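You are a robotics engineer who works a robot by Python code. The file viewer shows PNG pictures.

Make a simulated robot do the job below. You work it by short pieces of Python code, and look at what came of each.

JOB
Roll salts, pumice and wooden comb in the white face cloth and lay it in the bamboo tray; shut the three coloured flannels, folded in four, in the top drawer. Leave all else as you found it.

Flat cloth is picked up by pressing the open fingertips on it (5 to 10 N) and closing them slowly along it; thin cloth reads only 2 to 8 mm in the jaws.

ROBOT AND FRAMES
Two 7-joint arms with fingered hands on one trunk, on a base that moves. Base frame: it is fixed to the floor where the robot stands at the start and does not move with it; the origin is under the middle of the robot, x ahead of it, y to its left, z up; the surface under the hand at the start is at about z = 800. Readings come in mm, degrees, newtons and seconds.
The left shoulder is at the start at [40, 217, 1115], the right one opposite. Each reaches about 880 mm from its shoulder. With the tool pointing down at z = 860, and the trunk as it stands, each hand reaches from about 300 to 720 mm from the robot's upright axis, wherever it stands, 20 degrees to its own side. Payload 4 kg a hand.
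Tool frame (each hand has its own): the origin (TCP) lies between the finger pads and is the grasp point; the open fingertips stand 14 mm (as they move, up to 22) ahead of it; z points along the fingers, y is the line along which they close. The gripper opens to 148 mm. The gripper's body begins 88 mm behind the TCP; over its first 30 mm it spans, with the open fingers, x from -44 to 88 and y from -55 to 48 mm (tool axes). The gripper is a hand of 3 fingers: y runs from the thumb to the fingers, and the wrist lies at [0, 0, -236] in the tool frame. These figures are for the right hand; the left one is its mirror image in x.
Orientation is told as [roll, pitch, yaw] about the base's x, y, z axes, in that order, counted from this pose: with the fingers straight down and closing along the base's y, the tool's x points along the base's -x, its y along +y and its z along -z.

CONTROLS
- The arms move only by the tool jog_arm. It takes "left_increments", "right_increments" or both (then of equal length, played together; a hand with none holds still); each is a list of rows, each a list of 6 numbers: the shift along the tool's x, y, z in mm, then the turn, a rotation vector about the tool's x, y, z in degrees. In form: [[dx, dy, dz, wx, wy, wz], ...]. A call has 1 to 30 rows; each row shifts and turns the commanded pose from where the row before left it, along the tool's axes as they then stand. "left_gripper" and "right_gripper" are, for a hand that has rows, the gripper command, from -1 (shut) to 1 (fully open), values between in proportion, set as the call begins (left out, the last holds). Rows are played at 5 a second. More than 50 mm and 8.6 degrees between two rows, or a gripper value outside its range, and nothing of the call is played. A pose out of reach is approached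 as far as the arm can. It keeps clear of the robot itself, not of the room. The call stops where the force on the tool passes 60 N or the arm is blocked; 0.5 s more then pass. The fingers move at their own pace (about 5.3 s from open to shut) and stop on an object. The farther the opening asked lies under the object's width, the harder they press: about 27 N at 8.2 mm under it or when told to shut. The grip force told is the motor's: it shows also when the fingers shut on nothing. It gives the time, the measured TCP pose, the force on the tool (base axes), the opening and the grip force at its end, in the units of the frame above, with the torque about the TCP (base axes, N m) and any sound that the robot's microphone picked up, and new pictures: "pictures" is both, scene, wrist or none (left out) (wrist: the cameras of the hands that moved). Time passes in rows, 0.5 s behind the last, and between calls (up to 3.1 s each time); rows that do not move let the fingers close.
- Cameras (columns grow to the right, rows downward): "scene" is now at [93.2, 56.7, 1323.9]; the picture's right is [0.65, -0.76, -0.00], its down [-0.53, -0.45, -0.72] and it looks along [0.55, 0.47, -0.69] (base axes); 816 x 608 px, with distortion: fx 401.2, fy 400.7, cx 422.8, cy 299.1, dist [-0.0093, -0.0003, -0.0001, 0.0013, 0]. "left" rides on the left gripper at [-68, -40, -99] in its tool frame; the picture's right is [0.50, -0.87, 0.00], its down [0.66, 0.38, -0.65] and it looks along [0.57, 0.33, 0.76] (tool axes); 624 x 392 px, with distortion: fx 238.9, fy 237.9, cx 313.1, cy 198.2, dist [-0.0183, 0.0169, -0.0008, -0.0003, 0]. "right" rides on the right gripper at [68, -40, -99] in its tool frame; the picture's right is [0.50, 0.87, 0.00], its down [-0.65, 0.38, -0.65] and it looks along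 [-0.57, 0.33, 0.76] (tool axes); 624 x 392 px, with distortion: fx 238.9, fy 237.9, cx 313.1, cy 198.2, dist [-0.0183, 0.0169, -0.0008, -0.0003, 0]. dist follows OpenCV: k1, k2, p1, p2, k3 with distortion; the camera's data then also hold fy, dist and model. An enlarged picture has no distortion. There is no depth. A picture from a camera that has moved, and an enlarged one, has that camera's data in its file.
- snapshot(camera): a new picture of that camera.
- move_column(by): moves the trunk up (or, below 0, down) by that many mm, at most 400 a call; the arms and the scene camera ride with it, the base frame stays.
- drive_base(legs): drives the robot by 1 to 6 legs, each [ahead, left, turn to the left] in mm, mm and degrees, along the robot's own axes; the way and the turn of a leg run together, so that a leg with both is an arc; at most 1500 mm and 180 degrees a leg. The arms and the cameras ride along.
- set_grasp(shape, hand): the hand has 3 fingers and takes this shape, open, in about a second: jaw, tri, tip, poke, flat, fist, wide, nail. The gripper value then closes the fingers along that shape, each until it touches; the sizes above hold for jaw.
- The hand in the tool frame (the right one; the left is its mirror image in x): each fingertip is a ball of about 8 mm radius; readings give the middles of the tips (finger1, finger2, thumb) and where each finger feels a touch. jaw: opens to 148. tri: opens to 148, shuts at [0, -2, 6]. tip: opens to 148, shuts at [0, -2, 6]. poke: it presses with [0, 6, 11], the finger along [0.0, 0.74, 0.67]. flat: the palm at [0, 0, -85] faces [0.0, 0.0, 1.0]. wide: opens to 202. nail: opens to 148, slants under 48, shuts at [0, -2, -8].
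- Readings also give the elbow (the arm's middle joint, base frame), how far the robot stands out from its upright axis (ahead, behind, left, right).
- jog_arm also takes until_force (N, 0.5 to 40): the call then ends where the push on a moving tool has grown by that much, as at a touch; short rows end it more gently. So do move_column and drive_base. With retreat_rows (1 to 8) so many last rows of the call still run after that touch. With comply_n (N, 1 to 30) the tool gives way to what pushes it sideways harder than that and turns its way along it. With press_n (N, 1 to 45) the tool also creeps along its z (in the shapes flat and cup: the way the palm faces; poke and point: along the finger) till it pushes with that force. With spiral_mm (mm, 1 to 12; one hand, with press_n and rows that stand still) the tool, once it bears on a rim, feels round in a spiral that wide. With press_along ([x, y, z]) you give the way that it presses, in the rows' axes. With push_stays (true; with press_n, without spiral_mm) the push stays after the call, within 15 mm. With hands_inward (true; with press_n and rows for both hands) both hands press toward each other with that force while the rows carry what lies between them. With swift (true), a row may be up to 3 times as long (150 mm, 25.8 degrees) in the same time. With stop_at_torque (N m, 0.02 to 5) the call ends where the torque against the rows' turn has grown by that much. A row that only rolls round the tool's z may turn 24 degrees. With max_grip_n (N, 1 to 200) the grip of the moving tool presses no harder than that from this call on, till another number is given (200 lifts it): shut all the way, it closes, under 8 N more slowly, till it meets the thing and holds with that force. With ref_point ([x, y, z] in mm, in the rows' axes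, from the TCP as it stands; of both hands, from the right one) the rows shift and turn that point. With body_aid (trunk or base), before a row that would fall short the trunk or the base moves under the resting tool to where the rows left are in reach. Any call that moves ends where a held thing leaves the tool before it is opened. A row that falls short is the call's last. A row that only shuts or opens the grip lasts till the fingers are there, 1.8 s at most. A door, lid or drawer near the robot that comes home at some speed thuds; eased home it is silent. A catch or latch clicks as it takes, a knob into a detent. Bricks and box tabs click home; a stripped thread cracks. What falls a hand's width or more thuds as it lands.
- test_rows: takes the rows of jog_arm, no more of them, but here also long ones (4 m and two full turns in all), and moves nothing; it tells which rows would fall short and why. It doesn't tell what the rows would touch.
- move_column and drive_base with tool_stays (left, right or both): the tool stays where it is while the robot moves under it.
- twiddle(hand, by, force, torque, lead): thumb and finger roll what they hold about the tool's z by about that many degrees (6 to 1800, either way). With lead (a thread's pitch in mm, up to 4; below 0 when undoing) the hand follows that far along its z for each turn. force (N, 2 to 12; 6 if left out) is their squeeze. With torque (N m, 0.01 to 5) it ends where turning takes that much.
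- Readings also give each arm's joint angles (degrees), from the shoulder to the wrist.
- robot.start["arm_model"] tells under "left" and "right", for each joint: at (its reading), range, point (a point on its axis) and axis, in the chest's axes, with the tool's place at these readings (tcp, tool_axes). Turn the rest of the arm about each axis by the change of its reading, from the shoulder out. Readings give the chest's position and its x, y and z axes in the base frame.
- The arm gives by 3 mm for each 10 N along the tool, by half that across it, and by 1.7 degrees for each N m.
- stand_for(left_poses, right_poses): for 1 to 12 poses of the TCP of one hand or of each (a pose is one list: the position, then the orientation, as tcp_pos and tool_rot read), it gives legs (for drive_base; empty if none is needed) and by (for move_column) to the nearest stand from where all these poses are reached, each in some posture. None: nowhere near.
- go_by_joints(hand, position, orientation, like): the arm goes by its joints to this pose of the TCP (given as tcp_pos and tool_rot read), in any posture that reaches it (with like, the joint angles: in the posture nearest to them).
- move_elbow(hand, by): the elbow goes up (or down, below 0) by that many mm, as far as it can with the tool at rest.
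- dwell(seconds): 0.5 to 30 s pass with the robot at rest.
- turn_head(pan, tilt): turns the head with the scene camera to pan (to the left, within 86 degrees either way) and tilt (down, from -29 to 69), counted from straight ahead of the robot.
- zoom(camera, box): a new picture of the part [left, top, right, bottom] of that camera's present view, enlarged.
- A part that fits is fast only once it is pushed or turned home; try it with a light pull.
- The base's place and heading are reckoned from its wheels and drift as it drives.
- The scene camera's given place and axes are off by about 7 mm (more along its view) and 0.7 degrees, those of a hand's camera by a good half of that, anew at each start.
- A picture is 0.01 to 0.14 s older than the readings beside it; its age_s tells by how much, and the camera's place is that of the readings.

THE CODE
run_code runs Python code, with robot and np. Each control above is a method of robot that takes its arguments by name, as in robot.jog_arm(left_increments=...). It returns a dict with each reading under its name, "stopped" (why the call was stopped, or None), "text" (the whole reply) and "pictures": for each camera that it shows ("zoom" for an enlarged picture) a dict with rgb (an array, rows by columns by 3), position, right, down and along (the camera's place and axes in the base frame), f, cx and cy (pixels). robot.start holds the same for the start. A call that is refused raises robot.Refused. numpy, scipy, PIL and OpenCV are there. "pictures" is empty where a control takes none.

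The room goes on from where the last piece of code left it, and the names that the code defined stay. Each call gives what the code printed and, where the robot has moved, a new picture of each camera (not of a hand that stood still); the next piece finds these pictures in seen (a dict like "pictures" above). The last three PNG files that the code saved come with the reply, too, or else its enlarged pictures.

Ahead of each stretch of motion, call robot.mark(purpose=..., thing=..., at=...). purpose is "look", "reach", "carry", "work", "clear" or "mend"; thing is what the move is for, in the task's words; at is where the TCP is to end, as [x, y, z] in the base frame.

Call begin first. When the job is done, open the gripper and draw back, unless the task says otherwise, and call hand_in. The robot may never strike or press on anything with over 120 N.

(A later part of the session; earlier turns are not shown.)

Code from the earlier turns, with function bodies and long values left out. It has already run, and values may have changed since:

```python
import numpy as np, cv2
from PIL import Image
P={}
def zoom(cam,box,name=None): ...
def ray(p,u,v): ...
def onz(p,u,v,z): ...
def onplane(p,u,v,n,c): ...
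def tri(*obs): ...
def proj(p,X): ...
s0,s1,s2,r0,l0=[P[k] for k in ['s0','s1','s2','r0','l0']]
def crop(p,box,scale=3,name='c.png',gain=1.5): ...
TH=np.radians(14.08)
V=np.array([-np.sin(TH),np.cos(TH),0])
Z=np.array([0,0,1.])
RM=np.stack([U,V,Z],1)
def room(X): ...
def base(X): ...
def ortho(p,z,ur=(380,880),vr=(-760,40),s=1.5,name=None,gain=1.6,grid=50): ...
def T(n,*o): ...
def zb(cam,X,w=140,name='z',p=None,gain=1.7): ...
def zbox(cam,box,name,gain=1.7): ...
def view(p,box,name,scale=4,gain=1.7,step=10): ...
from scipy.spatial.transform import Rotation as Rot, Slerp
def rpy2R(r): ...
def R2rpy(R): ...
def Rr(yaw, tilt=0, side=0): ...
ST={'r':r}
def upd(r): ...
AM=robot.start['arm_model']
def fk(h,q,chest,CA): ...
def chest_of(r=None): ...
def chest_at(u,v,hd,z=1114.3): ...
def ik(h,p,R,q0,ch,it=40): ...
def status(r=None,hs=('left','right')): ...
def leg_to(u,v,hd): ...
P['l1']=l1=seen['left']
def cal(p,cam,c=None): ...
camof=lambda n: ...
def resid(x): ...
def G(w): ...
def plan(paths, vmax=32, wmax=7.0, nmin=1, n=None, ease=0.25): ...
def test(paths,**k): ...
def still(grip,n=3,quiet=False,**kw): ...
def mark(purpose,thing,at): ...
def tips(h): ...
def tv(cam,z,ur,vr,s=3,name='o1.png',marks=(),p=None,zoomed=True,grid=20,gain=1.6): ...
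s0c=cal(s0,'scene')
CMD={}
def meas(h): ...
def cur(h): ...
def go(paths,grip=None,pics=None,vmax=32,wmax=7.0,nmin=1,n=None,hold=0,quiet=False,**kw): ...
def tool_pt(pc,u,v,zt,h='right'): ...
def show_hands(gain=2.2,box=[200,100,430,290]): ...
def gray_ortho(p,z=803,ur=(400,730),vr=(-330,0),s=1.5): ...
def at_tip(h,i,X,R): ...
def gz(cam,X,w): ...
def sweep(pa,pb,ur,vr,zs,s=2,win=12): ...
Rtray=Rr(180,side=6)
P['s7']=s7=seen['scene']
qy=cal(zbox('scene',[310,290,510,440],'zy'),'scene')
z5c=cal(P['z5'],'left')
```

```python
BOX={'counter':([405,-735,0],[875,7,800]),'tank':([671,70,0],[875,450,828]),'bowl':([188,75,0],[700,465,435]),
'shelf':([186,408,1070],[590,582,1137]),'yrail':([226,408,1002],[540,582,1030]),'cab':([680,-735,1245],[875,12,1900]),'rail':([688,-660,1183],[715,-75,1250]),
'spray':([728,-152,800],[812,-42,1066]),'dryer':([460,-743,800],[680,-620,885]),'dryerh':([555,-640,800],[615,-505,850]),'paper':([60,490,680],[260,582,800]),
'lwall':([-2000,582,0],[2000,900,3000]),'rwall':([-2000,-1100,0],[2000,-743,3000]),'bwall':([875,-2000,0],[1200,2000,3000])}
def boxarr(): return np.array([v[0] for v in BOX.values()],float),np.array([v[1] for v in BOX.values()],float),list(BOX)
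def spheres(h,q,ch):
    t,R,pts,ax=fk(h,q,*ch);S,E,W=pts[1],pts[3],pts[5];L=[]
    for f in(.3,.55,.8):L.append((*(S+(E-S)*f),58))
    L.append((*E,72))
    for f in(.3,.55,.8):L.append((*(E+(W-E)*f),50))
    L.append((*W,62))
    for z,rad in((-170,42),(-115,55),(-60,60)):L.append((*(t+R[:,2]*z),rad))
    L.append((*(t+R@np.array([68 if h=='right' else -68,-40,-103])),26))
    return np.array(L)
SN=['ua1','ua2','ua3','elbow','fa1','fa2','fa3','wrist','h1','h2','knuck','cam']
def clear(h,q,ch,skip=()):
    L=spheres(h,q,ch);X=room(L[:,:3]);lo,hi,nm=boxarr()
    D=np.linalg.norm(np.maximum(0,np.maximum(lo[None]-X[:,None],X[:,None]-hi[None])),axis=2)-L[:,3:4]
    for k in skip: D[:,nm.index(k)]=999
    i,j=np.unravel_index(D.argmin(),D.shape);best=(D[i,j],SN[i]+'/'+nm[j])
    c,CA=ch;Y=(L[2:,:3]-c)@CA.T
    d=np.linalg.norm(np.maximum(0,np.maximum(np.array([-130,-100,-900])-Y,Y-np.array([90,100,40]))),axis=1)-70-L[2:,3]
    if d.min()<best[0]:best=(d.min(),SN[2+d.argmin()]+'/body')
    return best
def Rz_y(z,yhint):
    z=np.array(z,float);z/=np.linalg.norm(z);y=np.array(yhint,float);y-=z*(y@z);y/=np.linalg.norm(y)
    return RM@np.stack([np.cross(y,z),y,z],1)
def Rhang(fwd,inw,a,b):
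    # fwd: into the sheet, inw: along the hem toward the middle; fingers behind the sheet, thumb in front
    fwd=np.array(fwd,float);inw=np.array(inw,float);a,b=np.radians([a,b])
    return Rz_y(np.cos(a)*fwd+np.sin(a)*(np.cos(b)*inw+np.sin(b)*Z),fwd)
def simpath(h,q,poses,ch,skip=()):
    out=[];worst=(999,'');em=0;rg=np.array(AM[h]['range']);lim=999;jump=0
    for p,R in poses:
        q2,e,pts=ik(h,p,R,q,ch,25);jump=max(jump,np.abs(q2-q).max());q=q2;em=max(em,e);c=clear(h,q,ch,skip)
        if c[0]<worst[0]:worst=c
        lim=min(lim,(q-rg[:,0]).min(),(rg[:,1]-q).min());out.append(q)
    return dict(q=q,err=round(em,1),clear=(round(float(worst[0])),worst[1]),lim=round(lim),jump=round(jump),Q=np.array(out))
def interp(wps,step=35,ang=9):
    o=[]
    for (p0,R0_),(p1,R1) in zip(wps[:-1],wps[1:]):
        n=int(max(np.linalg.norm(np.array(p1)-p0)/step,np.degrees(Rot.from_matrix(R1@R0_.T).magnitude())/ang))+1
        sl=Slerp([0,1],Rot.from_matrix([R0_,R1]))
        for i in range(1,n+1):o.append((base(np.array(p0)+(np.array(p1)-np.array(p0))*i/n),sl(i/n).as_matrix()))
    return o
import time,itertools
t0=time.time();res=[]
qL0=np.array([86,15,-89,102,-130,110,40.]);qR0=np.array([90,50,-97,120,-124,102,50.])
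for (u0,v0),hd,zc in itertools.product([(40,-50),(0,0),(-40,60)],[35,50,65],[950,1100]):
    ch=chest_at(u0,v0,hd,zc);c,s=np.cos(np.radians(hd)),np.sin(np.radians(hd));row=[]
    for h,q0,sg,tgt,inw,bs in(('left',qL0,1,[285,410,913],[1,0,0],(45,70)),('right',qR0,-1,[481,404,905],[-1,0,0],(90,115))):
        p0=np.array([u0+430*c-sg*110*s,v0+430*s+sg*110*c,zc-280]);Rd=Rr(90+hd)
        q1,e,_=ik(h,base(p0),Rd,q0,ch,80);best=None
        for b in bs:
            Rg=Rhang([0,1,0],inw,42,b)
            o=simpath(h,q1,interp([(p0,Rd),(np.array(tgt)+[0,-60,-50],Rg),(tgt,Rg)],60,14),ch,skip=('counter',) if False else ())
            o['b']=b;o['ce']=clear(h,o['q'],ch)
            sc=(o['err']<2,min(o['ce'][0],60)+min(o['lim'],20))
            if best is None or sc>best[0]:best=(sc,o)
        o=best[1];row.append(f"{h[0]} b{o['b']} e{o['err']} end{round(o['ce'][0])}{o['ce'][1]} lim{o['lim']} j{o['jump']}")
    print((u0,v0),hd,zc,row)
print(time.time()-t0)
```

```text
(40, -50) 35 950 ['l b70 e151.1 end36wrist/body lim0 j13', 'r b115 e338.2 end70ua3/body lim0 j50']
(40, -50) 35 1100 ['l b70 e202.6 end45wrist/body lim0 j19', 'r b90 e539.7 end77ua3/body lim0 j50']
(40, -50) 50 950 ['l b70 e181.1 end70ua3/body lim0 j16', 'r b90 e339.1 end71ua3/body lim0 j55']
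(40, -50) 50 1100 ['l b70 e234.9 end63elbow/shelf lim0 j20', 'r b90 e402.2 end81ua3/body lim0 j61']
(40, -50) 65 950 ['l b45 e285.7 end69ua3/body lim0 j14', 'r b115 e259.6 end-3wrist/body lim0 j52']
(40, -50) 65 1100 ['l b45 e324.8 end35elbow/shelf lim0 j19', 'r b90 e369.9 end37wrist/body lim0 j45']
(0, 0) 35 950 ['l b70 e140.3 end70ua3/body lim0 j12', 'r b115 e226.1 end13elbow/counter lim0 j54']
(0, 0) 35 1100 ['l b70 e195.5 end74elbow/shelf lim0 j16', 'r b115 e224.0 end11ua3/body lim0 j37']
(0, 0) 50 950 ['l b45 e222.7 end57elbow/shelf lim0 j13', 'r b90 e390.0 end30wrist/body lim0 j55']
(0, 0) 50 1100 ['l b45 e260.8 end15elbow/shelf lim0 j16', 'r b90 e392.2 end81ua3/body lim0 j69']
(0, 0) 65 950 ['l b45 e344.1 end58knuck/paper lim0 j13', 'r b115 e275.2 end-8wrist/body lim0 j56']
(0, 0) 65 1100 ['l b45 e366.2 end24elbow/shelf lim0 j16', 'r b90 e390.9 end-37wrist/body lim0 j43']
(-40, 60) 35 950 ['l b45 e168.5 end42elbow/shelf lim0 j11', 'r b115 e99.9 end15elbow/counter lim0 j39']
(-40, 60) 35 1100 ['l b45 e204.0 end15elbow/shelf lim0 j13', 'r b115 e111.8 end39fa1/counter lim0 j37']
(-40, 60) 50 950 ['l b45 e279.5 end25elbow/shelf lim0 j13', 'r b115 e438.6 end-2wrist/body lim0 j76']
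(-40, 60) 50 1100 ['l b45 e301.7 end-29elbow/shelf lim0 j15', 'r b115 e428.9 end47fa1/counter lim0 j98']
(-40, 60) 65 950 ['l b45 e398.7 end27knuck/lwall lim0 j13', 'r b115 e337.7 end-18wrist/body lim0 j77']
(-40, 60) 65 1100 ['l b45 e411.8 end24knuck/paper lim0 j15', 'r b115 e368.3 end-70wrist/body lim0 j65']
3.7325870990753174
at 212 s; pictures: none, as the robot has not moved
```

```python
def rotb(a,th):
    K=np.array([[0,-a[2],a[1]],[a[2],0,-a[0]],[-a[1],a[0],0]])
    return np.eye(3)+np.sin(th)[:,None,None]*K+(1-np.cos(th))[:,None,None]*(K@K)
def fkb(h,Q,ch):
    m=AM[h];n=len(Q);Rc=np.tile(np.eye(3),(n,1,1));t=np.zeros((n,3));pts=[];ax=[]
    for i in range(7):
        p=np.array(m['point'][i]);a=np.array(m['axis'][i]);a=a/np.linalg.norm(a)
        pts.append(Rc@p+t);ax.append(Rc@a)
        Ri=rotb(a,np.radians(Q[:,i]-m['at'][i]))
        t=t+np.einsum('nij,nj->ni',Rc,p-Ri@p);Rc=Rc@Ri
    tcp=Rc@np.array(m['tcp'])+t;Rt=Rc@np.array(m['tool_axes']).T
    c,CA=ch
    return tcp@CA+c,CA.T@Rt,np.stack(pts,1)@CA+c,np.stack(ax,1)@CA
def ikb(h,p,R,Q,ch,it=40,margin=3):
    Q=Q.copy();rg=np.array(AM[h]['range'])
    for _ in range(it):
        t,Rt,pts,ax=fkb(h,Q,ch)
        e=np.concatenate([p-t,Rot.from_matrix(R@Rt.transpose(0,2,1)).as_rotvec()*200],1)
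        J=np.concatenate([np.cross(ax,t[:,None]-pts),ax*200],2).transpose(0,2,1)
        dq=np.degrees(np.einsum('nij,ni->nj',J,np.linalg.solve(J@J.transpose(0,2,1)+50*np.eye(6),e[...,None])[...,0]))
        dq*=np.minimum(1,25/np.abs(dq).max(1,keepdims=True).clip(1e-6))
        Q=np.clip(Q+dq,rg[:,0]+margin,rg[:,1]-margin)
    return Q,np.linalg.norm(e,axis=1)
rng=np.random.default_rng(0)
def sols(h,p,R,ch,n=120,skip=()):
    rg=np.array(AM[h]['range']);Q=rg[:,0]+(rg[:,1]-rg[:,0])*rng.uniform(.05,.95,(n,7))
    Q,e=ikb(h,base(p),R,Q,ch);Q=Q[e<2]
    return [(q,clear(h,q,ch,skip)) for q in Q]
def summary(S,cmin=25):
    g={}
    for q,c in S:
        if c[0]<cmin: continue
        g.setdefault((q[5]>0,q[4]>0),[]).append((q,c))
    o=[]
    for k,v in g.items():
        q,c=max(v,key=lambda x:min(x[1][0],60)-0.1*np.abs(x[0][4:]).max());o.append(f"{q.round(0).astype(int).tolist()} c{round(c[0])} n{len(v)}")
    return o
t0=time.time()
for st in[(0,0,35,950),(0,0,50,950),(-60,100,35,950)]:
    ch=chest_at(*st);print(st)
    for h,tgt,inw,ab in(('left',[285,410,913],[1,0,0],[(45,0),(45,45),(70,20),(45,90)]),('right',[481,404,905],[-1,0,0],[(45,45),(40,90),(45,115)])):
        for a,b in ab:
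            print('  ',h,a,b,summary(sols(h,tgt,Rhang([0,1,0],inw,a,b),ch)))
print(time.time()-t0)
```

```text
(0, 0, 35, 950)
   left 45 0 []
   left 45 45 ['[20, 17, -47, 137, 80, 83, -27] c48 n4', '[23, 20, -51, 137, -49, -89, -156] c49 n6']
   left 70 20 []
   left 45 90 ['[33, 13, -57, 109, 37, 115, 13] c52 n9', '[31, 11, -54, 109, -71, -110, -92] c60 n7']
   right 45 45 []
   right 40 90 ['[95, 7, -144, 80, 80, 110, 141] c80 n4', '[93, 9, -140, 80, -34, -106, 29] c71 n2']
   right 45 115 ['[97, 1, -144, 89, 2, -126, 52] c83 n3', '[89, 9, -129, 89, -19, -110, 34] c60 n5', '[97, 1, -144, 89, 93, 126, 143] c83 n3']
(0, 0, 50, 950)
   left 45 0 []
   left 45 45 ['[37, 14, -67, 126, -43, -94, -145] c66 n11', '[33, 12, -62, 126, 83, 87, -21] c62 n8']
   left 70 20 ['[41, 35, -59, 139, 131, 62, -30] c50 n11', '[32, 29, -47, 139, -10, -56, 169] c50 n10', '[19, 12, -26, 139, 13, -49, 130] c50 n5']
   left 45 90 ['[39, 1, -66, 97, -64, -114, -84] c42 n9', '[43, 2, -71, 97, 40, 120, 17] c55 n3']
   right 45 45 []
   right 40 90 ['[94, 30, -139, 95, -37, -108, 19] c78 n10', '[97, 27, -144, 95, 73, 114, 128] c84 n5']
   right 45 115 ['[83, 31, -120, 103, 83, 109, 131] c32 n1', '[88, 29, -128, 103, -20, -117, 28] c60 n3']
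(-60, 100, 35, 950)
   left 45 0 []
   left 45 45 []
   left 70 20 []
   left 45 90 []
   right 45 45 []
   right 40 90 ['[91, 27, -133, 87, -53, -99, 29] c60 n5', '[31, 4, -7, 87, -64, 48, -106] c49 n4', '[96, 23, -144, 87, 67, 110, 144] c84 n4']
   right 45 115 ['[90, 25, -131, 98, -30, -108, 37] c66 n9', '[89, 27, -127, 98, 81, 105, 148] c55 n4', '[26, 6, -18, 98, 161, -14, 81] c41 n2', '[27, 9, -22, 98, -3, 13, -127] c52 n6']
0.8900120258331299
at 212 s; pictures: none, as the robot has not moved
```

```python
def clearb(h,Q,ch,skip=()):
    t,R,pts,ax=fkb(h,Q,ch);S,E,W=pts[:,1],pts[:,3],pts[:,5]
    C=[S+(E-S)*f for f in(.3,.55,.8)]+[E]+[E+(W-E)*f for f in(.3,.55,.8)]+[W]+[t+R[:,:,2]*z for z in(-170,-115,-60)]+[t+R@np.array([68 if h=='right' else -68,-40,-103])]
    C=np.stack(C,1);rad=np.array([58,58,58,72,50,50,50,62,42,55,45,26.])
    X=C@RM;lo,hi,nm=boxarr();keep=[i for i,k in enumerate(nm) if k not in skip];lo,hi=lo[keep],hi[keep]
    D=np.linalg.norm(np.maximum(0,np.maximum(lo-X[:,:,None],X[:,:,None]-hi)),axis=3)-rad[None,:,None]
    D[:,10]+=25
    c,CA=ch;Y=(C[:,2:]-c)@CA.T
    d=np.linalg.norm(np.maximum(0,np.maximum(np.array([-130,-100,-900])-Y,Y-np.array([90,100,40]))),axis=2)-70-rad[2:]
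    return np.minimum(D.min((1,2)),d.min(1)+15)
def follow(h,Q,poses,ch,skip=(),it=5):
    rg=np.array(AM[h]['range']);n=len(Q);em=np.zeros(n);cl=np.full(n,999.);lim=np.full(n,999.);jp=np.zeros(n);tot=np.zeros(n)
    for p,R in poses:
        Q2,_=ikb(h,p,R,Q,ch,it,margin=0);t,Rt,_,_=fkb(h,Q2,ch)
        e=np.linalg.norm(np.concatenate([p-t,Rot.from_matrix(R@Rt.transpose(0,2,1)).as_rotvec()*200],1),axis=1)
        jp=np.maximum(jp,np.abs(Q2-Q).max(1));tot+=np.abs(Q2-Q).max(1);Q=Q2;em=np.maximum(em,e);cl=np.minimum(cl,clearb(h,Q,ch,skip))
        lim=np.minimum(lim,np.minimum(Q-rg[:,0],rg[:,1]-Q).min(1))
    return Q,dict(err=em,cl=cl,lim=lim,jump=jp,tot=tot)
def merge(a,b): return dict(err=np.maximum(a['err'],b['err']),cl=np.minimum(a['cl'],b['cl']),lim=np.minimum(a['lim'],b['lim']),jump=np.maximum(a['jump'],b['jump']),tot=a['tot']+b['tot'])
def solsb(h,p,R,ch,n=80,skip=(),cmin=20):
    rg=np.array(AM[h]['range']);Q=rg[:,0]+(rg[:,1]-rg[:,0])*rng.uniform(.05,.95,(n,7))
    Q,e=ikb(h,base(p),R,Q,ch,30,margin=5);Q=Q[e<3]
    if len(Q): Q=Q[clearb(h,Q,ch,skip)>cmin]
    return Q
def rotroom(axis,deg): return Rot.from_rotvec(base(axis)*np.radians(deg)).as_matrix()
def roll(R,deg): return R@Rot.from_euler('z',deg,degrees=True).as_matrix()
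def reframe(p,R,stA,stB):
    # pose given at stand A -> the same robot-relative pose at stand B
    d=stB[2]-stA[2];Mz=Rot.from_euler('z',d,degrees=True).as_matrix()
    return Mz@(np.array(p)-[stA[0],stA[1],stA[3]])+[stB[0],stB[1],stB[3]],Mz@R
stC=(0,-165,0,1150)
def lay_wps(sg,Rf,Vc=-165,Ub=455):
    v=Vc+sg*98
    return [(np.array([Ub,v,1045.]),Rf),(np.array([Ub+125,v,915.]),Rf),(np.array([Ub+80,v,900.]),Rf),(np.array([Ub+15,v,830.]),Rf)]
def yellow_cands(stY,h,abs_,rolls=(0,60,120,180,240,300),phi=85):
    sg=1 if h=='left' else -1;tgt=np.array([285,410,913.] if sg>0 else [481,404,905.]);chY=chest_at(*stY);chC=chest_at(*stC);out=[]
    for a,b in abs_:
      for ro in rolls:
        Rg=roll(Rhang([0,1,0],[sg,0,0],a,b),ro)
        Q0=solsb(h,tgt,Rg,chY,n=60)
        if not len(Q0):continue
        R1=rotroom([1,0,0],-phi)@Rg
        Rf=rotroom([0,0,1],-90)@R1
        L=lay_wps(sg,Rf)
        pc,Rc_=reframe(*L[0],stC,stY)
        w=[(tgt,Rg),(tgt+[0,-90,30],rotroom([1,0,0],-phi*.4)@Rg),(pc,Rc_)]
        Q1,m=follow(h,Q0,interp(w,45,10),chY)
        Q2,m2=follow(h,Q1,interp(L,60,10),chC);m=merge(m,m2)
        for i in range(len(Q0)):
            if m['err'][i]<6 and m['cl'][i]>12 and m['lim'][i]>2:
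                out.append((round(min(m['cl'][i],45)+min(m['lim'][i],20)-m['tot'][i]/12-max(0,m['jump'][i]-20)),a,b,ro,Q0[i].round(0).astype(int).tolist(),Q2[i].round(0).astype(int).tolist(),round(m['cl'][i]),round(m['lim'][i]),round(m['jump'][i])))
    out.sort(key=lambda x:-x[0]);return out
t0=time.time();YC={}
for stY in[(30,-40,50,1060),(0,0,60,1060),(-50,70,45,1060)]:
    print(stY)
    for h,abs_ in(('left',[(45,0),(60,10),(45,45),(45,85)]),('right',[(42,0),(42,45),(42,90)])):
        o=yellow_cands(stY,h,abs_);YC[stY,h]=o;seen_=set();k=0
        for x in o:
            if x[1:4] in seen_:continue
            seen_.add(x[1:4]);print('  ',h,x);k+=1
            if k>=5:break
print(time.time()-t0)
```

```text
(30, -40, 50, 1060)
   right (45, 42, 0, 60, [66, 33, -72, 62, -34, 65, -144], [96, 43, -129, 106, -58, 24, -11], 44, 18, 15)
   right (39, 42, 0, 180, [62, 32, -63, 62, -43, 67, -20], [87, 46, -115, 106, -76, 33, 118], 36, 30, 16)
   right (31, 42, 0, 120, [64, 33, -67, 62, -38, 66, -82], [92, 45, -123, 106, -67, 28, 54], 28, 24, 15)
   right (23, 42, 0, 0, [56, 28, -47, 62, 159, -73, 27], [78, 48, -101, 106, 115, -43, 142], 31, 8, 14)
   right (23, 42, 0, 240, [56, 28, -47, 62, 159, -73, -93], [78, 48, -101, 106, 115, -43, 22], 31, 8, 14)
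(0, 0, 60, 1060)
   right (44, 42, 0, 180, [68, 56, -83, 75, -15, 63, -35], [97, 42, -130, 106, -55, 23, 107], 48, 17, 20)
   right (32, 42, 0, 240, [72, 56, -90, 75, -10, 63, 22], [100, 40, -136, 106, -42, 19, 158], 53, 5, 19)
   right (31, 42, 0, 60, [67, 56, -82, 75, -16, 63, -154], [96, 43, -129, 106, -58, 24, -11], 30, 18, 20)
   right (31, 42, 0, 120, [47, 50, -45, 75, -47, 68, -76], [66, 49, -83, 106, -98, 55, 60], 28, 30, 20)
(-50, 70, 45, 1060)
   right (46, 42, 0, 180, [69, 38, -78, 54, -34, 85, -35], [94, 44, -125, 106, -64, 26, 113], 44, 22, 17)
   right (45, 42, 0, 60, [56, 32, -42, 54, -68, 94, -144], [55, 47, -68, 106, -107, 66, -3], 42, 30, 18)
   right (30, 42, 0, 120, [55, 31, -37, 54, -73, 96, -83], [49, 45, -59, 106, -112, 73, 55], 28, 30, 18)
7.785665273666382
at 212 s; pictures: none, as the robot has not moved
```

```python
t0=time.time()
for stY in[(-100,80,60,1060),(-150,130,65,1060),(-150,60,60,1060),(-60,0,55,1060),(-180,180,60,1060)]:
    print(stY)
    for h,abs_ in(('left',[(45,0),(60,-15),(45,45),(45,85)]),('right',[(42,0),(42,20)])):
        o=yellow_cands(stY,h,abs_);YC[stY,h]=o;seen_=set();k=0
        for x in o:
            if x[1:4] in seen_:continue
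            seen_.add(x[1:4]);print('  ',h,x);k+=1
            if k>=4:break
print(time.time()-t0)
a=ortho(cal(l1,'left'),0,ur=(-1400,700),vr=(-800,700),s=0.45,grid=200,gain=2.5)
Image.fromarray(a).save('o1.png')
```

```text
(-100, 80, 60, 1060)
(-150, 130, 65, 1060)
(-150, 60, 60, 1060)
(-60, 0, 55, 1060)
   right (45, 42, 0, 180, [55, 35, -34, 48, -73, 95, -24], [49, 45, -59, 106, -112, 73, 114], 43, 30, 19)
   right (40, 42, 0, 60, [54, 34, -30, 48, -76, 96, -144], [46, 43, -54, 106, -116, 77, -7], 37, 30, 19)
   right (35, 42, 0, 240, [75, 42, -93, 48, -18, 85, 17], [102, 38, -139, 106, -35, 18, 152], 53, 7, 17)
   right (31, 42, 0, 120, [54, 32, -26, 48, -81, 98, -83], [42, 41, -48, 106, -120, 83, 50], 28, 30, 19)
(-180, 180, 60, 1060)
7.594228506088257
at 212 s; pictures: o1.png
```

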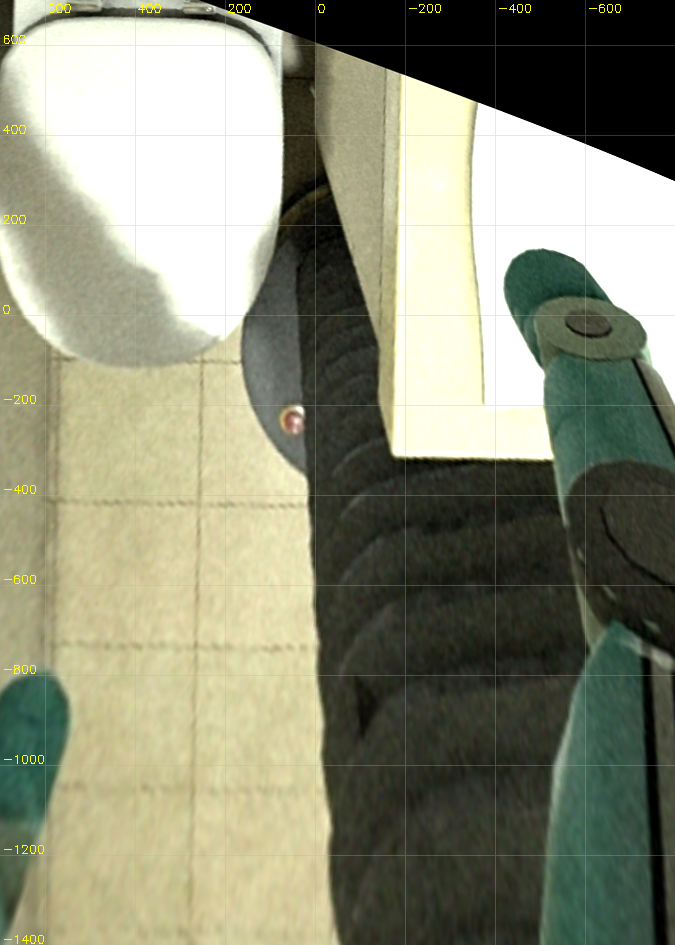

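```python
def yellow_cands(stY,h,abs_,rolls=(0,60,120,180,240,300),phi=85,dbg=False):
    sg=1 if h=='left' else -1;tgt=np.array([285,410,913.] if sg>0 else [481,404,905.]);chY=chest_at(*stY);chC=chest_at(*stC);out=[]
    for a,b in abs_:
      for ro in rolls:
        Rg=roll(Rhang([0,1,0],[sg,0,0],a,b),ro)
        Q0=solsb(h,tgt,Rg,chY,n=60)
        if not len(Q0):continue
        R1=rotroom([0,0,1],-20)@rotroom([1,0,0],-phi)@Rg
        Rf=rotroom([0,0,1],-70)@R1
        L=lay_wps(sg,Rf)
        p1=np.array([420,190,960.])+sg*98*np.array([-np.cos(np.radians(20)),np.sin(np.radians(20)),0])
        w=[(tgt,Rg),(tgt+[5,-90,20],rotroom([1,0,0],-phi*.4)@Rg),(p1,R1)]
        Q1,m1=follow(h,Q0,interp(w,45,10),chY)
        Q2,m2=follow(h,Q1,interp([reframe(p1,R1,stY,stC)]+L,60,10),chC);m=merge(m1,m2)
        if dbg:print(a,b,ro,len(Q0),[(k,m1[k].round(0)[:4],m2[k].round(0)[:4]) for k in('err','cl')])
        for i in range(len(Q0)):
            if m['err'][i]<6 and m['cl'][i]>12 and m['lim'][i]>2:
                out.append((round(min(m['cl'][i],45)+min(m['lim'][i],20)-m['tot'][i]/12-max(0,m['jump'][i]-20)),a,b,ro,Q0[i].round(0).astype(int).tolist(),Q2[i].round(0).astype(int).tolist(),round(m['cl'][i]),round(m['lim'][i]),round(m['jump'][i])))
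    out.sort(key=lambda x:-x[0]);return out
t0=time.time()
for stY in[(0,0,55,1060),(-50,70,45,1060),(-60,0,55,1060),(-100,100,55,1060)]:
    print(stY)
    for h,abs_ in(('left',[(45,0),(60,-15),(45,45),(45,85)]),('right',[(42,0),(42,20)])):
        o=yellow_cands(stY,h,abs_);YC[stY,h]=o;seen_=set();k=0
        for x in o:
            if x[1:4] in seen_:continue
            seen_.add(x[1:4]);print('  ',h,x);k+=1
            if k>=5:break
print(time.time()-t0)
```

```text
(0, 0, 55, 1060)
(-50, 70, 45, 1060)
(-60, 0, 55, 1060)
   left (39, 45, 0, 300, [88, 5, -120, 122, 45, -140, -40], [31, 31, -27, 105, 110, -102, -139], 41, 14, 12)
   left (34, 45, 0, 240, [83, 8, -114, 122, 38, -138, 10], [26, 16, -8, 105, 114, -131, -70], 41, 7, 12)
   left (33, 45, 0, 180, [79, 9, -110, 122, 34, -135, 64], [26, 6, 3, 105, 123, -155, 2], 41, 6, 12)
   left (21, 45, 0, 120, [96, -1, -129, 122, 55, -143, 155], [47, 45, -57, 105, 110, -72, 31], 25, 13, 14)
   left (15, 60, -15, 60, [69, 21, -88, 128, 27, -100, 134], [38, 32, -35, 85, 134, -102, 73], 20, 11, 16)
(-100, 100, 55, 1060)
8.899129867553711
at 212 s; pictures: none, as the robot has not moved
```

```python
o=yellow_cands((-60,0,55,1060),'right',[(42,0)],rolls=(60,180),dbg=True)
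o=yellow_cands((0,0,55,1060),'left',[(45,0),(45,30)],rolls=(300,60,180),dbg=True)
```

```text
42 0 60 24 [('err', array([  2., 101.,   0.,   1.]), array([  0.,  64.,   0., 156.])), ('cl', array([50., 34.,  7., 50.]), array([-15., -31.,   7.,  36.]))]
42 0 180 29 [('err', array([6., 0., 2., 3.]), array([ 0.,  0., 96.,  0.])), ('cl', array([50., 50., 50., 50.]), array([-15., -33.,  36., -15.]))]
45 0 300 14 [('err', array([ 43., 554., 591., 554.]), array([159., 266., 350., 266.])), ('cl', array([  6., -61., -72., -61.]), array([52., 53., 97., 53.]))]
45 0 60 23 [('err', array([584., 584.,  98.,  37.]), array([642., 642.,  12., 223.])), ('cl', array([-82., -82., -53.,  11.]), array([48., 48., 52., 81.]))]
45 0 180 12 [('err', array([109., 596., 555.,  25.]), array([  4., 299., 268., 159.])), ('cl', array([-62., -69., -61.,   6.]), array([48., 53., 49., 48.]))]
45 30 300 14 [('err', array([326., 481., 479., 479.]), array([480., 506., 506., 506.])), ('cl', array([-104., -124.,  -82.,  -82.]), array([26., 67., 67., 67.]))]
45 30 60 19 [('err', array([132., 353., 353., 304.]), array([167., 521., 521., 495.])), ('cl', array([ -87.,  -94., -107.,  -81.]), array([-10., -46., -46.,  16.]))]
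45 30 180 12 [('err', array([319., 314., 265., 315.]), array([483., 486., 321., 485.])), ('cl', array([-88., -81., -85., -81.]), array([ 23.,  21., -45.,  21.]))]
at 212 s; pictures: none, as the robot has not moved
```

```python
t0=time.time()
for stC in[(20,-90,3,1150)]:
  for stY in[(-60,0,55,1060),(-70,-10,50,1000),(-70,0,52,1150)]:
    print(stY,stC)
    for h,abs_ in(('left',[(45,0),(45,-20),(55,0),(45,20)]),('right',[(42,0),(42,20),(42,-20)])):
        o=yellow_cands(stY,h,abs_);YC[stY,h]=o;seen_=set();k=0
        for x in o:
            if x[1:4] in seen_:continue
            seen_.add(x[1:4]);print('  ',h,x);k+=1
            if k>=6:break
print(time.time()-t0);status()
```

```text
(-60, 0, 55, 1060) (20, -90, 3, 1150)
   left (40, 45, 0, 240, [88, 5, -119, 122, 45, -140, 19], [34, 21, -35, 107, 101, -101, -72], 41, 13, 12)
   left (39, 45, 0, 180, [87, 5, -119, 122, 44, -140, 79], [33, 21, -34, 107, 101, -103, -11], 41, 13, 12)
   left (38, 45, 0, 120, [86, 6, -118, 122, 43, -140, 137], [32, 18, -31, 107, 102, -107, 50], 41, 11, 12)
   left (31, 55, 0, 300, [72, 18, -103, 125, 11, -109, -80], [26, 15, -22, 104, 106, -106, -141], 35, 11, 12)
   left (30, 55, 0, 240, [66, 19, -95, 125, 7, -104, -30], [22, 2, -7, 104, 109, -129, -74], 35, 11, 12)
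   left (29, 45, -20, 240, [81, 9, -101, 124, 52, -134, -15], [39, 15, -33, 94, 118, -121, -82], 25, 17, 15)
   right (47, 42, 0, 180, [58, 37, -45, 48, -61, 91, -26], [52, 62, -68, 109, -96, 62, 107], 44, 26, 20)
   right (45, 42, -20, 180, [68, 45, -64, 58, -55, 78, -31], [71, 57, -89, 98, -82, 71, 79], 51, 26, 23)
   right (44, 42, 0, 60, [68, 42, -76, 48, -33, 85, -156], [84, 62, -111, 110, -74, 40, -15], 41, 26, 19)
   right (44, 42, -20, 240, [66, 44, -61, 58, -58, 79, 30], [68, 57, -85, 98, -85, 73, 139], 51, 23, 23)
   right (37, 42, -20, 60, [67, 45, -64, 58, -55, 78, -151], [70, 57, -88, 98, -82, 71, -41], 37, 26, 23)
   right (33, 42, -20, 0, [100, 7, 142, 58, -24, -134, -9], [94, -18, 124, 98, -49, -120, 34], 51, 2, 14)
(-70, -10, 50, 1000) (20, -90, 3, 1150)
   left (37, 45, 0, 180, [98, 9, -118, 127, 57, -143, 84], [35, 23, -38, 107, 101, -98, -12], 38, 14, 15)
   left (27, 45, 0, 120, [100, 8, -120, 127, 58, -142, 147], [38, 26, -44, 107, 100, -91, 47], 28, 14, 16)
   left (27, 45, -20, 120, [85, 14, -91, 127, 63, -140, 104], [36, 9, -24, 94, 120, -134, 44], 24, 16, 15)
   left (27, 45, -20, 180, [85, 14, -92, 127, 63, -140, 44], [36, 10, -25, 94, 120, -134, -17], 24, 16, 15)
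   left (20, 45, -20, 240, [131, -10, -141, 127, 64, -98, 21], [76, 32, -96, 94, 131, -59, -113], 25, 12, 15)
   right (38, 42, 0, 60, [78, 32, -82, 37, -33, 92, -154], [93, 60, -123, 110, -65, 34, -19], 50, 24, 29)
   right (38, 42, 0, 180, [78, 32, -82, 37, -33, 92, -34], [93, 60, -124, 109, -65, 34, 101], 48, 23, 29)
   right (22, 42, 0, 240, [80, 32, -89, 37, -27, 92, 24], [98, 58, -132, 109, -56, 30, 156], 50, 3, 28)
   right (19, 42, 0, 120, [74, 31, -66, 37, -49, 94, -90], [75, 64, -99, 109, -81, 46, 47], 28, 26, 31)
   right (5, 42, -20, 180, [83, 35, -84, 46, -43, 83, -36], [89, 55, -116, 98, -64, 57, 74], 31, 15, 41)
   right (5, 42, -20, 240, [82, 35, -81, 46, -46, 83, 25], [86, 56, -112, 98, -67, 60, 135], 31, 15, 42)
(-70, 0, 52, 1150) (20, -90, 3, 1150)
   left (48, 45, 0, 120, [62, 13, -106, 112, 9, -122, 111], [28, 10, -20, 107, 104, -123, 53], 49, 18, 12)
   left (46, 45, 0, 300, [62, 13, -107, 112, 10, -123, -68], [28, 12, -22, 107, 103, -119, -128], 43, 18, 12)
   left (41, 55, 0, 60, [49, 21, -91, 115, -13, -91, 145], [25, 14, -21, 104, 106, -107, 99], 43, 15, 13)
   left (39, 55, 0, 120, [53, 21, -96, 115, -10, -95, 90], [29, 21, -29, 104, 105, -96, 37], 40, 15, 13)
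   left (34, 45, 0, 60, [59, 13, -103, 112, 6, -119, 167], [26, 4, -14, 107, 106, -134, 116], 49, 5, 13)
   left (34, 45, 0, 240, [69, 10, -116, 112, 21, -130, 5], [38, 26, -43, 107, 100, -92, -73], 30, 18, 12)
   right (47, 42, -20, 180, [69, 33, -83, 35, -41, 87, -54], [89, 55, -116, 98, -63, 57, 74], 47, 22, 21)
   right (46, 42, -20, 240, [68, 33, -77, 35, -47, 88, 7], [83, 56, -107, 98, -70, 62, 136], 47, 26, 21)
   right (32, 42, -20, 120, [67, 32, -74, 35, -50, 89, -112], [80, 57, -102, 98, -74, 64, 17], 32, 33, 21)
   right (30, 42, -20, 60, [57, 25, -24, 35, -102, 103, -167], [33, 39, -24, 98, -133, 122, -55], 37, 13, 22)
8.455142974853516
t 211.7 stopped: None
left tcp [ 390.2  454.8 1214.6] z [-0.0, 0.1, -0.99] y [0.0, -0.99, -0.1] F [ 0.6  0.7 -0.5] w 87.8 gf 0.1 elb [ 126.5  450.8 1352. ] q [ 109.   78.  -88.   98. -147.  145.   42.]
right tcp [ 520.5 -418.  1120.5] z [-0.0, -0.0, -1.0] y [-0.96, -0.26, 0.0] F [-0.2  0.7 -0.5] w 33.6 gf 0.1 elb [ 359.9 -649.1 1340. ] q [ 100.   72.  -94.  124. -122.  114.    9.]
robot [  87.3 -135.4] hd 9.6 chest z 1316.3 out [460.0, 280.0, 630.0, 620.0]
at 212 s; pictures: none, as the robot has not moved
```

```python
def lay_wps(sg,Rf,Vc=-165,Ub=450,U0=385):
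    v=Vc+sg*98
    return [(np.array([U0,v,990.]),Rf),(np.array([Ub+130,v,925.]),Rf),(np.array([Ub+80,v,900.]),Rf),(np.array([Ub+15,v,830.]),Rf)]
def ypath(stY,h,a,b,ro,phi=85):
    sg=1 if h=='left' else -1;tgt=np.array([285,410,913.] if sg>0 else [481,404,905.])
    Rg=roll(Rhang([0,1,0],[sg,0,0],a,b),ro)
    Rf=rotroom([0,0,1],-90)@rotroom([1,0,0],-phi)@Rg
    L=lay_wps(sg,Rf);L0=(np.array([stC[0]+385,stC[1]+sg*98,990.]),Rf)
    pc,Rc_=reframe(*L0,stC,stY[:3]+(stC[3],))
    w=[(tgt,Rg),(tgt+[0,-135,10],rotroom([1,0,0],-phi*.6)@Rg),(pc,Rc_)]
    return w,[L0]+L[1:]
def ycands(stY,h,abs_,rolls=(0,60,120,180,240,300)):
    chY=chest_at(*stY);chC=chest_at(*stC[:3],stY[3]);out=[]
    for a,b in abs_:
      for ro in rolls:
        w,L=ypath(stY,h,a,b,ro)
        Q0=solsb(h,*w[0],chY,n=70)
        if not len(Q0):continue
        Q1,m1=follow(h,Q0,interp(w,45,10),chY)
        Q2,m2=follow(h,Q1,interp(L,60,10),chC);m=merge(m1,m2)
        for i in range(len(Q0)):
            if m['err'][i]<6 and m['cl'][i]>12 and m['lim'][i]>2:
                out.append((round(min(m['cl'][i],45)+min(m['lim'][i],20)-m['tot'][i]/12-max(0,m['jump'][i]-20)),a,b,ro,Q0[i].round(0).astype(int).tolist(),Q2[i].round(0).astype(int).tolist(),round(m['cl'][i]),round(m['lim'][i]),round(m['jump'][i])))
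    out.sort(key=lambda x:-x[0]);return out
def top(o,h,k=5):
    s=set()
    for x in o:
        key=x[1:4]+(x[4][5]>0,)
        if key in s:continue
        s.add(key);print('  ',h,x)
        if len(s)>=k:break
stC=(10,-135,0,1115)
for stY in[(-60,0,55,1115),(-80,0,58,1060),(-60,-30,62,1115),(-90,20,60,1115)]:
    print(stY)
    for h,abs_ in(('left',[(45,0),(45,-25),(60,-20)]),('right',[(42,0),(42,-20)])):
        o=ycands(stY,h,abs_);YC[stY,h]=o;top(o,h,7 if h=='left' else 4)
```

```text
(-60, 0, 55, 1115)
   left (8, 45, -25, 180, [68, 10, -95, 120, 41, -130, 30], [42, 21, -27, 95, 132, -133, -17], 13, 11, 18)
   left (1, 45, -25, 60, [66, 10, -92, 120, 39, -129, 145], [39, 16, -20, 95, 137, -146, 112], 16, 2, 18)
   right (44, 42, -20, 180, [52, 33, -27, 52, -92, 95, -33], [47, 39, -42, 99, -120, 108, 80], 43, 25, 19)
   right (39, 42, 0, 60, [52, 26, -14, 38, -98, 109, -155], [32, 35, -24, 111, -135, 110, -22], 47, 14, 21)
   right (39, 42, 0, 180, [51, 25, -12, 38, -100, 109, -35], [32, 33, -22, 111, -137, 113, 97], 48, 14, 21)
   right (38, 42, 0, 300, [51, 24, -7, 38, 147, -112, -23], [46, 48, -49, 111, 114, -82, 99], 47, 12, 19)
(-80, 0, 58, 1060)
   left (16, 45, 0, 240, [80, 4, -110, 115, 30, -128, 0], [34, 10, -6, 114, 135, -156, -35], 29, 3, 15)
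   left (4, 45, 0, 120, [85, 2, -115, 115, 36, -130, 127], [38, 26, -23, 114, 119, -119, 65], 14, 5, 14)
   right (44, 42, -20, 180, [55, 39, -25, 55, -92, 98, -29], [52, 39, -40, 101, -119, 114, 83], 43, 28, 18)
   right (41, 42, 0, 60, [73, 45, -89, 44, -23, 90, -163], [108, 51, -127, 114, -62, 35, -8], 47, 16, 18)
   right (41, 42, 0, 180, [55, 37, -31, 44, -75, 99, -28], [54, 50, -50, 114, -110, 85, 116], 46, 16, 19)
   right (37, 42, -20, 60, [65, 47, -57, 55, -61, 84, -153], [76, 49, -79, 101, -88, 82, -30], 37, 28, 18)
(-60, -30, 62, 1115)
   left (38, 45, -25, 180, [65, 7, -90, 113, 30, -112, 12], [42, 22, -29, 95, 132, -130, -19], 44, 12, 18)
   left (38, 45, -25, 240, [68, 7, -93, 113, 33, -113, -43], [45, 27, -37, 95, 130, -119, -85], 41, 14, 18)
   left (37, 45, -25, 60, [73, 7, -99, 113, 36, -113, 143], [51, 32, -49, 95, 130, -106, 87], 41, 13, 18)
   left (27, 45, 0, 120, [72, 7, -111, 109, 13, -112, 111], [35, 31, -31, 112, 110, -102, 51], 39, 4, 13)
   left (27, 45, 0, 180, [63, 9, -100, 109, 3, -105, 37], [27, 7, -3, 112, 126, -154, 12], 41, 4, 20)
   left (21, 45, -25, 120, [81, 5, -107, 113, 41, -113, 93], [61, 37, -65, 95, 131, -90, 18], 22, 16, 18)
   left (18, 60, -20, 60, [49, 14, -69, 116, 20, -82, 100], [39, 27, -31, 90, 135, -112, 85], 22, 14, 18)
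   right (44, 42, -20, 180, [52, 43, -37, 55, -75, 85, -32], [57, 45, -60, 99, -104, 92, 85], 43, 25, 17)
   right (44, 42, -20, 240, [46, 34, -9, 55, -106, 101, 28], [41, 32, -29, 99, -136, 125, 131], 43, 20, 17)
   right (40, 42, 0, 180, [48, 31, -10, 41, -95, 105, -32], [34, 37, -27, 111, -131, 105, 101], 48, 14, 18)
   right (39, 42, 0, 60, [49, 35, -24, 41, -79, 99, -153], [43, 47, -45, 111, -116, 85, -9], 47, 14, 18)
(-90, 20, 60, 1115)
   left (9, 45, 0, 120, [74, -2, -115, 107, 24, -125, 122], [32, 25, -23, 112, 111, -113, 54], 21, 3, 13)
   left (9, 45, 0, 300, [73, -1, -113, 107, 23, -125, -61], [30, 21, -18, 112, 113, -121, -123], 21, 3, 13)
   left (7, 45, 0, 180, [69, 0, -109, 107, 17, -121, 52], [27, 8, -4, 112, 124, -151, 10], 21, 3, 17)
   left (7, 45, 0, 240, [68, 1, -108, 107, 16, -121, -9], [27, 6, -2, 112, 127, -156, -46], 21, 3, 19)
   right (43, 42, -20, 180, [71, 52, -87, 52, -32, 80, -51], [93, 46, -115, 99, -63, 57, 81], 43, 25, 18)
   right (40, 42, 0, 180, [48, 33, -6, 37, -102, 115, -39], [31, 31, -19, 111, -141, 117, 94], 47, 14, 19)
   right (40, 42, -20, 240, [47, 38, -14, 52, -100, 104, 23], [42, 34, -32, 99, -131, 120, 134], 43, 16, 18)
   right (39, 42, 0, 60, [49, 34, -11, 37, -96, 113, -158], [33, 36, -25, 111, -133, 108, -20], 47, 14, 20)
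at 212 s; pictures: none, as the robot has not moved
```

```python
def margins(h,Q):
    rg=np.array(AM[h]['range']);return np.minimum(Q-rg[:,0],rg[:,1]-Q).min(1)
for stY in[(-60,-30,62,1115),(-60,0,55,1115),(-90,20,66,1115),(-110,60,70,1115),(-60,-30,62,1000)]:
    chY=chest_at(*stY);print(stY)
    for a,b in itertools.product((45,60,75),(-25,0,30)):
        best=None
        for ro in(60,180,300):
            Rg=roll(Rhang([0,1,0],[1,0,0],a,b),ro)
            Q=solsb('left',[285,410,913],Rg,chY,n=120,cmin=15)
            if len(Q):Q=Q[(Q[:,5]>0)&(Q[:,4]<0)]
            if len(Q):
                sc=np.minimum(margins('left',Q),25)+np.minimum(clearb('left',Q,chY),40);i=sc.argmax()
                if best is None or sc[i]>best[0]:best=(round(sc[i]),ro,Q[i].round(0).astype(int).tolist(),round(clearb('left',Q[i:i+1],chY)[0]))
        if best:print('   ',a,b,best)
```

```text
(-60, -30, 62, 1115)
    75 0 (29, 180, [20, 3, -32, 109, -159, 41, 67], 24)
    75 30 (48, 180, [20, 4, -40, 87, -2, 22, -74], 23)
(-60, 0, 55, 1115)
(-90, 20, 66, 1115)
(-110, 60, 70, 1115)
(-60, -30, 62, 1000)
    75 30 (52, 180, [24, 2, -36, 104, -133, 4, 69], 27)
at 212 s; pictures: none, as the robot has not moved
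```

```python
stY=(-60,-30,62,1115);chY=chest_at(*stY)
def stand_now():
    x,y,hd=ST['r']['robot x, y, heading'];u,v,_=room([x,y,0]);return (u,v,hd-np.degrees(TH),ST['r']['chest position'][2])
def rel(st,a,l,dz):
    c,s=np.cos(np.radians(st[2])),np.sin(np.radians(st[2]));return np.array([st[0]+a*c-l*s,st[1]+a*s+l*c,st[3]+dz])
stA=stand_now()
def now(h): p,R=meas(h);return room(p),R
def qnow(h): return np.array([ST['r'][h+'_joint angles']],float)
pl=rel(stA,410,130,-175);Rl=Rr(10+100,tilt=0)
pr=rel(stA,450,-190,-195);Rr0=Rr(105)
for h,w in(('left',[now('left'),(np.array([420,330,1215.]),Rr(165)),(pl,Rl)]),('right',[now('right'),(pr,Rr0)])):
    Q,m=follow(h,qnow(h),interp(w),chest_of());print(h,w[-1][0],Q.round(0),{k:v.round(0) for k,v in m.items()})
    if h=='left':QL=Q
    else:QR=Q
    print('  drive',[round(clearb(h,Q,chest_at(*(np.array(stA)*(1-f)+f*np.array(stY[:3]+(stA[3],)))))[0]) for f in np.linspace(0,1,7)],'lower',round(clearb(h,Q,chY)[0]))
# right: rows
for b,ro in((-10,180),(-20,180),(-10,60),(-10,240)):
    w,L=ypath(stY,'right',42,b,ro);g,Rg=w[0];pre=g-70*room(Rg[:,2])+[25,0,0]
    Q,m=follow('right',QR,interp([reframe(pr,Rr0,stA,stY),(pre,Rg),(g,Rg)]),chY)
    Q1,m1=follow('right',Q,interp(w),chY);Q2,m2=follow('right',Q1,interp(L),chest_at(*stC))
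    print('R',b,ro,Q.round(0),Q2.round(0),[[round(x[k][0]) for k in('err','cl','lim','jump')] for x in(m,m1,m2)])
for b,ro in((-20,180),(-20,60),(-10,180)):
    w,L=ypath(stY,'left',45,b,ro);g,Rg=w[0];pre=g-50*room(Rg[:,2])+[-15,0,0]
    for q0 in([65,7,-90,113,30,-112,12],[75,7,-102,113,38,-113,25]):
        q0=np.array([q0],float);q0[0,6]+=(180-ro)
        Qg,e=ikb('left',base(g),Rg,q0,chY);Qp,e2=ikb('left',base(pre),Rg,Qg,chY)
        Qs=QL+(Qp-QL)*np.linspace(0,1,21)[:,None];t=room(fkb('left',Qs,chY)[0]);dev=np.linalg.norm(np.cross(t-t[0],(t[-1]-t[0])/np.linalg.norm(t[-1]-t[0])),axis=1).max()
        Q1,m1=follow('left',Qg,interp(w),chY);Q2,m2=follow('left',Q1,interp(L),chest_at(*stC))
        print('L',b,ro,Qp.round(0),'joint line cl',round(clearb('left',Qs,chY).min()),'dev',round(dev),'zmin',round(t[:,2].min()),Q2.round(0),[[round(x[k][0]) for k in('err','cl','lim','jump')] for x in(m1,m2)])
print(t[::3])
```

```text
left [ 469.8   61.3 1141.3] [[  90.   34.  -78.  119. -128.  126.   52.]] {'err': array([0.]), 'cl': array([60.]), 'lim': array([20.]), 'jump': array([5.]), 'tot': array([51.])}
  drive [137, 118, 95, 61, 40, 32, 36] lower 36
right [ 562.7 -247.5 1121.3] [[  96.   44.  -90.  114. -121.  112.   28.]] {'err': array([0.]), 'cl': array([38.]), 'lim': array([21.]), 'jump': array([5.]), 'tot': array([29.])}
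  drive [39, 43, 60, 70, 75, 92, 113] lower 74
R -10 180 [[ 56.  44. -53.  48. -54.  85. -37.]] [[ 69.  52. -80. 105. -91.  68. 102.]] [[0, 11, 16, 28], [0, 63, 20, 14], [0, 45, 26, 10]]
R -20 180 [[ 58.  47. -55.  55. -57.  78. -36.]] [[ 71.  48. -81.  99. -89.  77.  87.]] [[0, 37, 33, 19], [0, 67, 25, 13], [0, 43, 32, 11]]
R -10 60 [[  57.   45.  -57.   48.  -51.   84. -158.]] [[ 71.  52. -84. 105. -89.  65. -18.]] [[24, 35, 0, 34], [0, 43, 20, 14], [0, 44, 26, 10]]
R -10 240 [[ 56.  44. -54.  48. -54.  85.  23.]] [[ 69.  52. -81. 105. -91.  67. 162.]] [[0, 46, 15, 17], [43, 74, 0, 14], [21, 45, 0, 10]]
L -20 180 [[  58.   10.  -88.  126.   27. -124.   16.]] joint line cl 36 dev 263 zmin 925 [[  39.   20.  -24.   98.  129. -133.  -13.]] [[0, 53, 14, 11], [0, 54, 16, 11]]
L -20 180 [[  68.    9.  -98.  126.   36. -129.   32.]] joint line cl 36 dev 260 zmin 925 [[  50.   34.  -48.   98.  126. -100.  -30.]] [[0, 52, 15, 11], [0, 23, 21, 11]]
L -20 60 [[  58.   10.  -88.  126.   27. -124.  136.]] joint line cl 36 dev 263 zmin 925 [[  39.   20.  -24.   98.  129. -133.  107.]] [[0, 53, 14, 11], [0, 54, 16, 11]]
L -20 60 [[  68.    9.  -98.  126.   36. -129.  152.]] joint line cl 36 dev 260 zmin 925 [[  50.   34.  -48.   98.  126. -100.   90.]] [[0, 52, 7, 11], [0, 23, 21, 11]]
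L -10 180 [[  56.   12.  -92.  124.   12. -116.   21.]] joint line cl 36 dev 245 zmin 919 [[  32.   12.  -10.  105.  129. -148.    3.]] [[0, 44, 9, 16], [0, 53, 13, 10]]
L -10 180 [[  65.   11. -102.  124.   21. -123.   36.]] joint line cl 36 dev 244 zmin 919 [[  40.   30.  -34.  105.  118. -107.  -17.]] [[0, 63, 9, 10], [0, 33, 27, 10]]
[[  22.4  390.5  941.3]
 [ 106.7  297.1  922.3]
 [ 175.9  197.9  962.8]
 [ 235.6  163.2 1034.2]
 [ 286.5  208.9 1069.5]
 [ 305.7  290.6 1033. ]
 [ 274.7  354.5  958.1]]
at 212 s; pictures: none, as the robot has not moved
```

```python
mark('reach','yellow flannel',[285,410,913])
r=go({'left':[([420,330,1215],Rr(165)),(pl,Rl)],'right':[((now('right')[0]+pr)/2,Rr0),(pr,Rr0)]},grip={'left':72,'right':72},vmax=36,max_grip_n=200)
r=upd(robot.drive_base(legs=[leg_to(*stY[:3])]));status()
if not r['stopped']:
    r=upd(robot.move_column(by=1115-r['chest position'][2]))
    r=upd(robot.turn_head(pan=-10,tilt=42));status()
```

```text
t 215.6 stopped: None
left tcp [ 470.6   60.5 1141.6] z [0.01, 0.0, -1.0] y [-0.94, -0.34, -0.01] F [-0.   0.6 -0.4] w 71.4 gf 0.1 elb [ 376.9  318.9 1323. ] q [  90.   34.  -77.  121. -129.  126.   53.]
right tcp [ 562.3 -249.4 1121.6] z [-0.0, -0.0, -1.0] y [-0.96, -0.26, 0.0] F [ 0.3  0.3 -0.1] w 71.0 gf 0.0 elb [ 484.2 -519.4 1345. ] q [  96.   44.  -89.  115. -122.  113.   29.]
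robot [  87.3 -135.4] hd 9.6 chest z 1316.3 out [520.0, 280.0, 460.0, 510.0]
t 218.9 stopped: None
left tcp [  23.1  390.6 1141.8] z [0.0, 0.01, -1.0] y [-0.31, -0.95, -0.01] F [ 0.1  0.1 -0.3] w 71.4 gf 0.0 elb [-237.8  474.1 1323. ] q [  90.   34.  -77.  121. -129.  126.   53.]
right tcp [ 324.6  273.6 1121.6] z [-0.0, -0.0, -1.0] y [-0.38, -0.92, 0.0] F [-0.   0.7 -0.5] w 71.0 gf 0.0 elb [ 490.9   45.9 1345. ] q [  96.   44.  -89.  115. -122.  113.   29.]
robot [-56.6 -31.3] hd 62.0 chest z 1316.3 out [520.0, 280.0, 460.0, 510.0]
t 223.8 stopped: None
left tcp [ 24.  390.4 940.3] z [0.0, 0.01, -1.0] y [-0.31, -0.95, -0.01] F [-0.   0.3  0.1] w 71.4 gf 0.0 elb [-237.8  474.1 1122. ] q [  89.   34.  -77.  121. -129.  126.   53.]
right tcp [325.4 273.2 919.8] z [-0.0, -0.0, -1.0] y [-0.38, -0.92, 0.0] F [-0.5  0.  -0.1] w 71.0 gf 0.1 elb [ 490.9   45.9 1143. ] q [  95.   44.  -89.  115. -122.  113.   29.]
robot [-56.6 -31.3] hd 62.0 chest z 1117.3 out [520.0, 280.0, 460.0, 510.0]
at 224 s; pictures: scene, right, left
```

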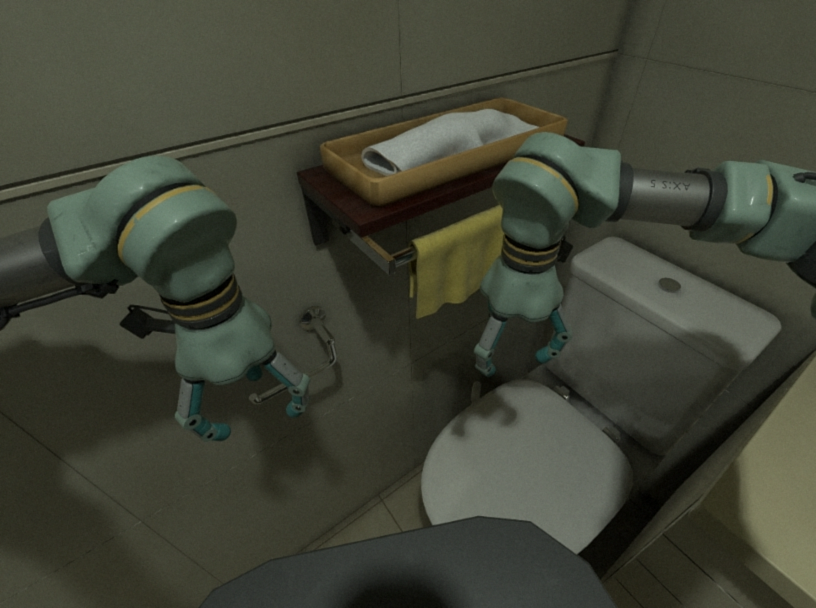

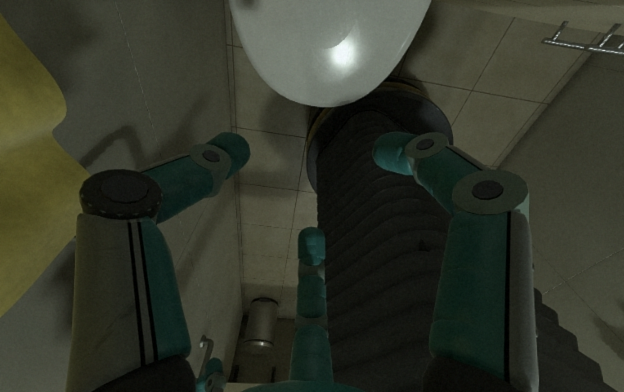

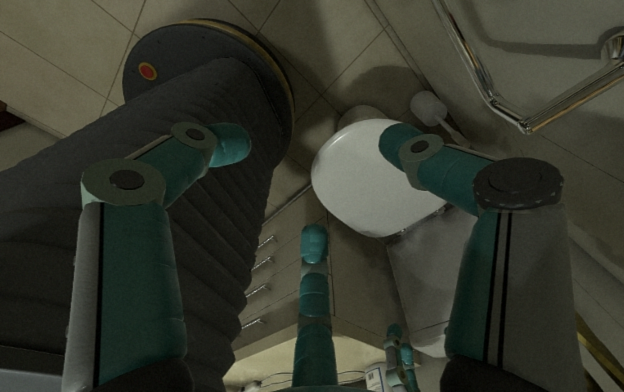

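```python
P['s8']=s8=seen['scene'];s8c=cal(s8,'scene');s7c=cal(s7,'scene');s2c=cal(s2,'scene');l8=cal(seen['left'],'left')
T('holder mount',(s8c,313,320),(s7c,288,397),(s2c,378,372))
T('holder elbow',(s8c,331,343),(l8,526,128))
T('holder end',(s8c,254,399),(s2c,308,443))
stY=stand_now()
gR=np.array([481,404,905.]);RgR=roll(Rhang([0,1,0],[-1,0,0],42,-20),180)
preR=gR-60*room(RgR[:,2])+[28,0,0]
path={'right':[([450,290,915],Slerp([0,1],Rot.from_matrix([meas('right')[1],RgR]))(0.6).as_matrix()),(preR,RgR)]}
test(path)
_,poses=plan(path);Q,m=follow('right',qnow('right'),poses['right'][1:],chest_of());print(m,preR)
```

```text
holder mount [162.1 571.2 842. ] [6.3, 3.8, 5.9]
holder elbow [167.2 504.  841. ] [3.4, 3.4]
holder end [ 25.  455.1 863.1] [0.6, 0.6]
14 rows; every row is in reach
right 
right model: err 0.3 elbow min [ 493.1 -109.2 1015.4] max [ 517.8   35.8 1136.6] q end [ 63.  49. -59.  39. -60.  96. -49.]
{'err': array([0.]), 'cl': array([35.1]), 'lim': array([30.1]), 'jump': array([13.2]), 'tot': array([103.6])} [546.7 359.4 918.7]
at 224 s; pictures: scene
```

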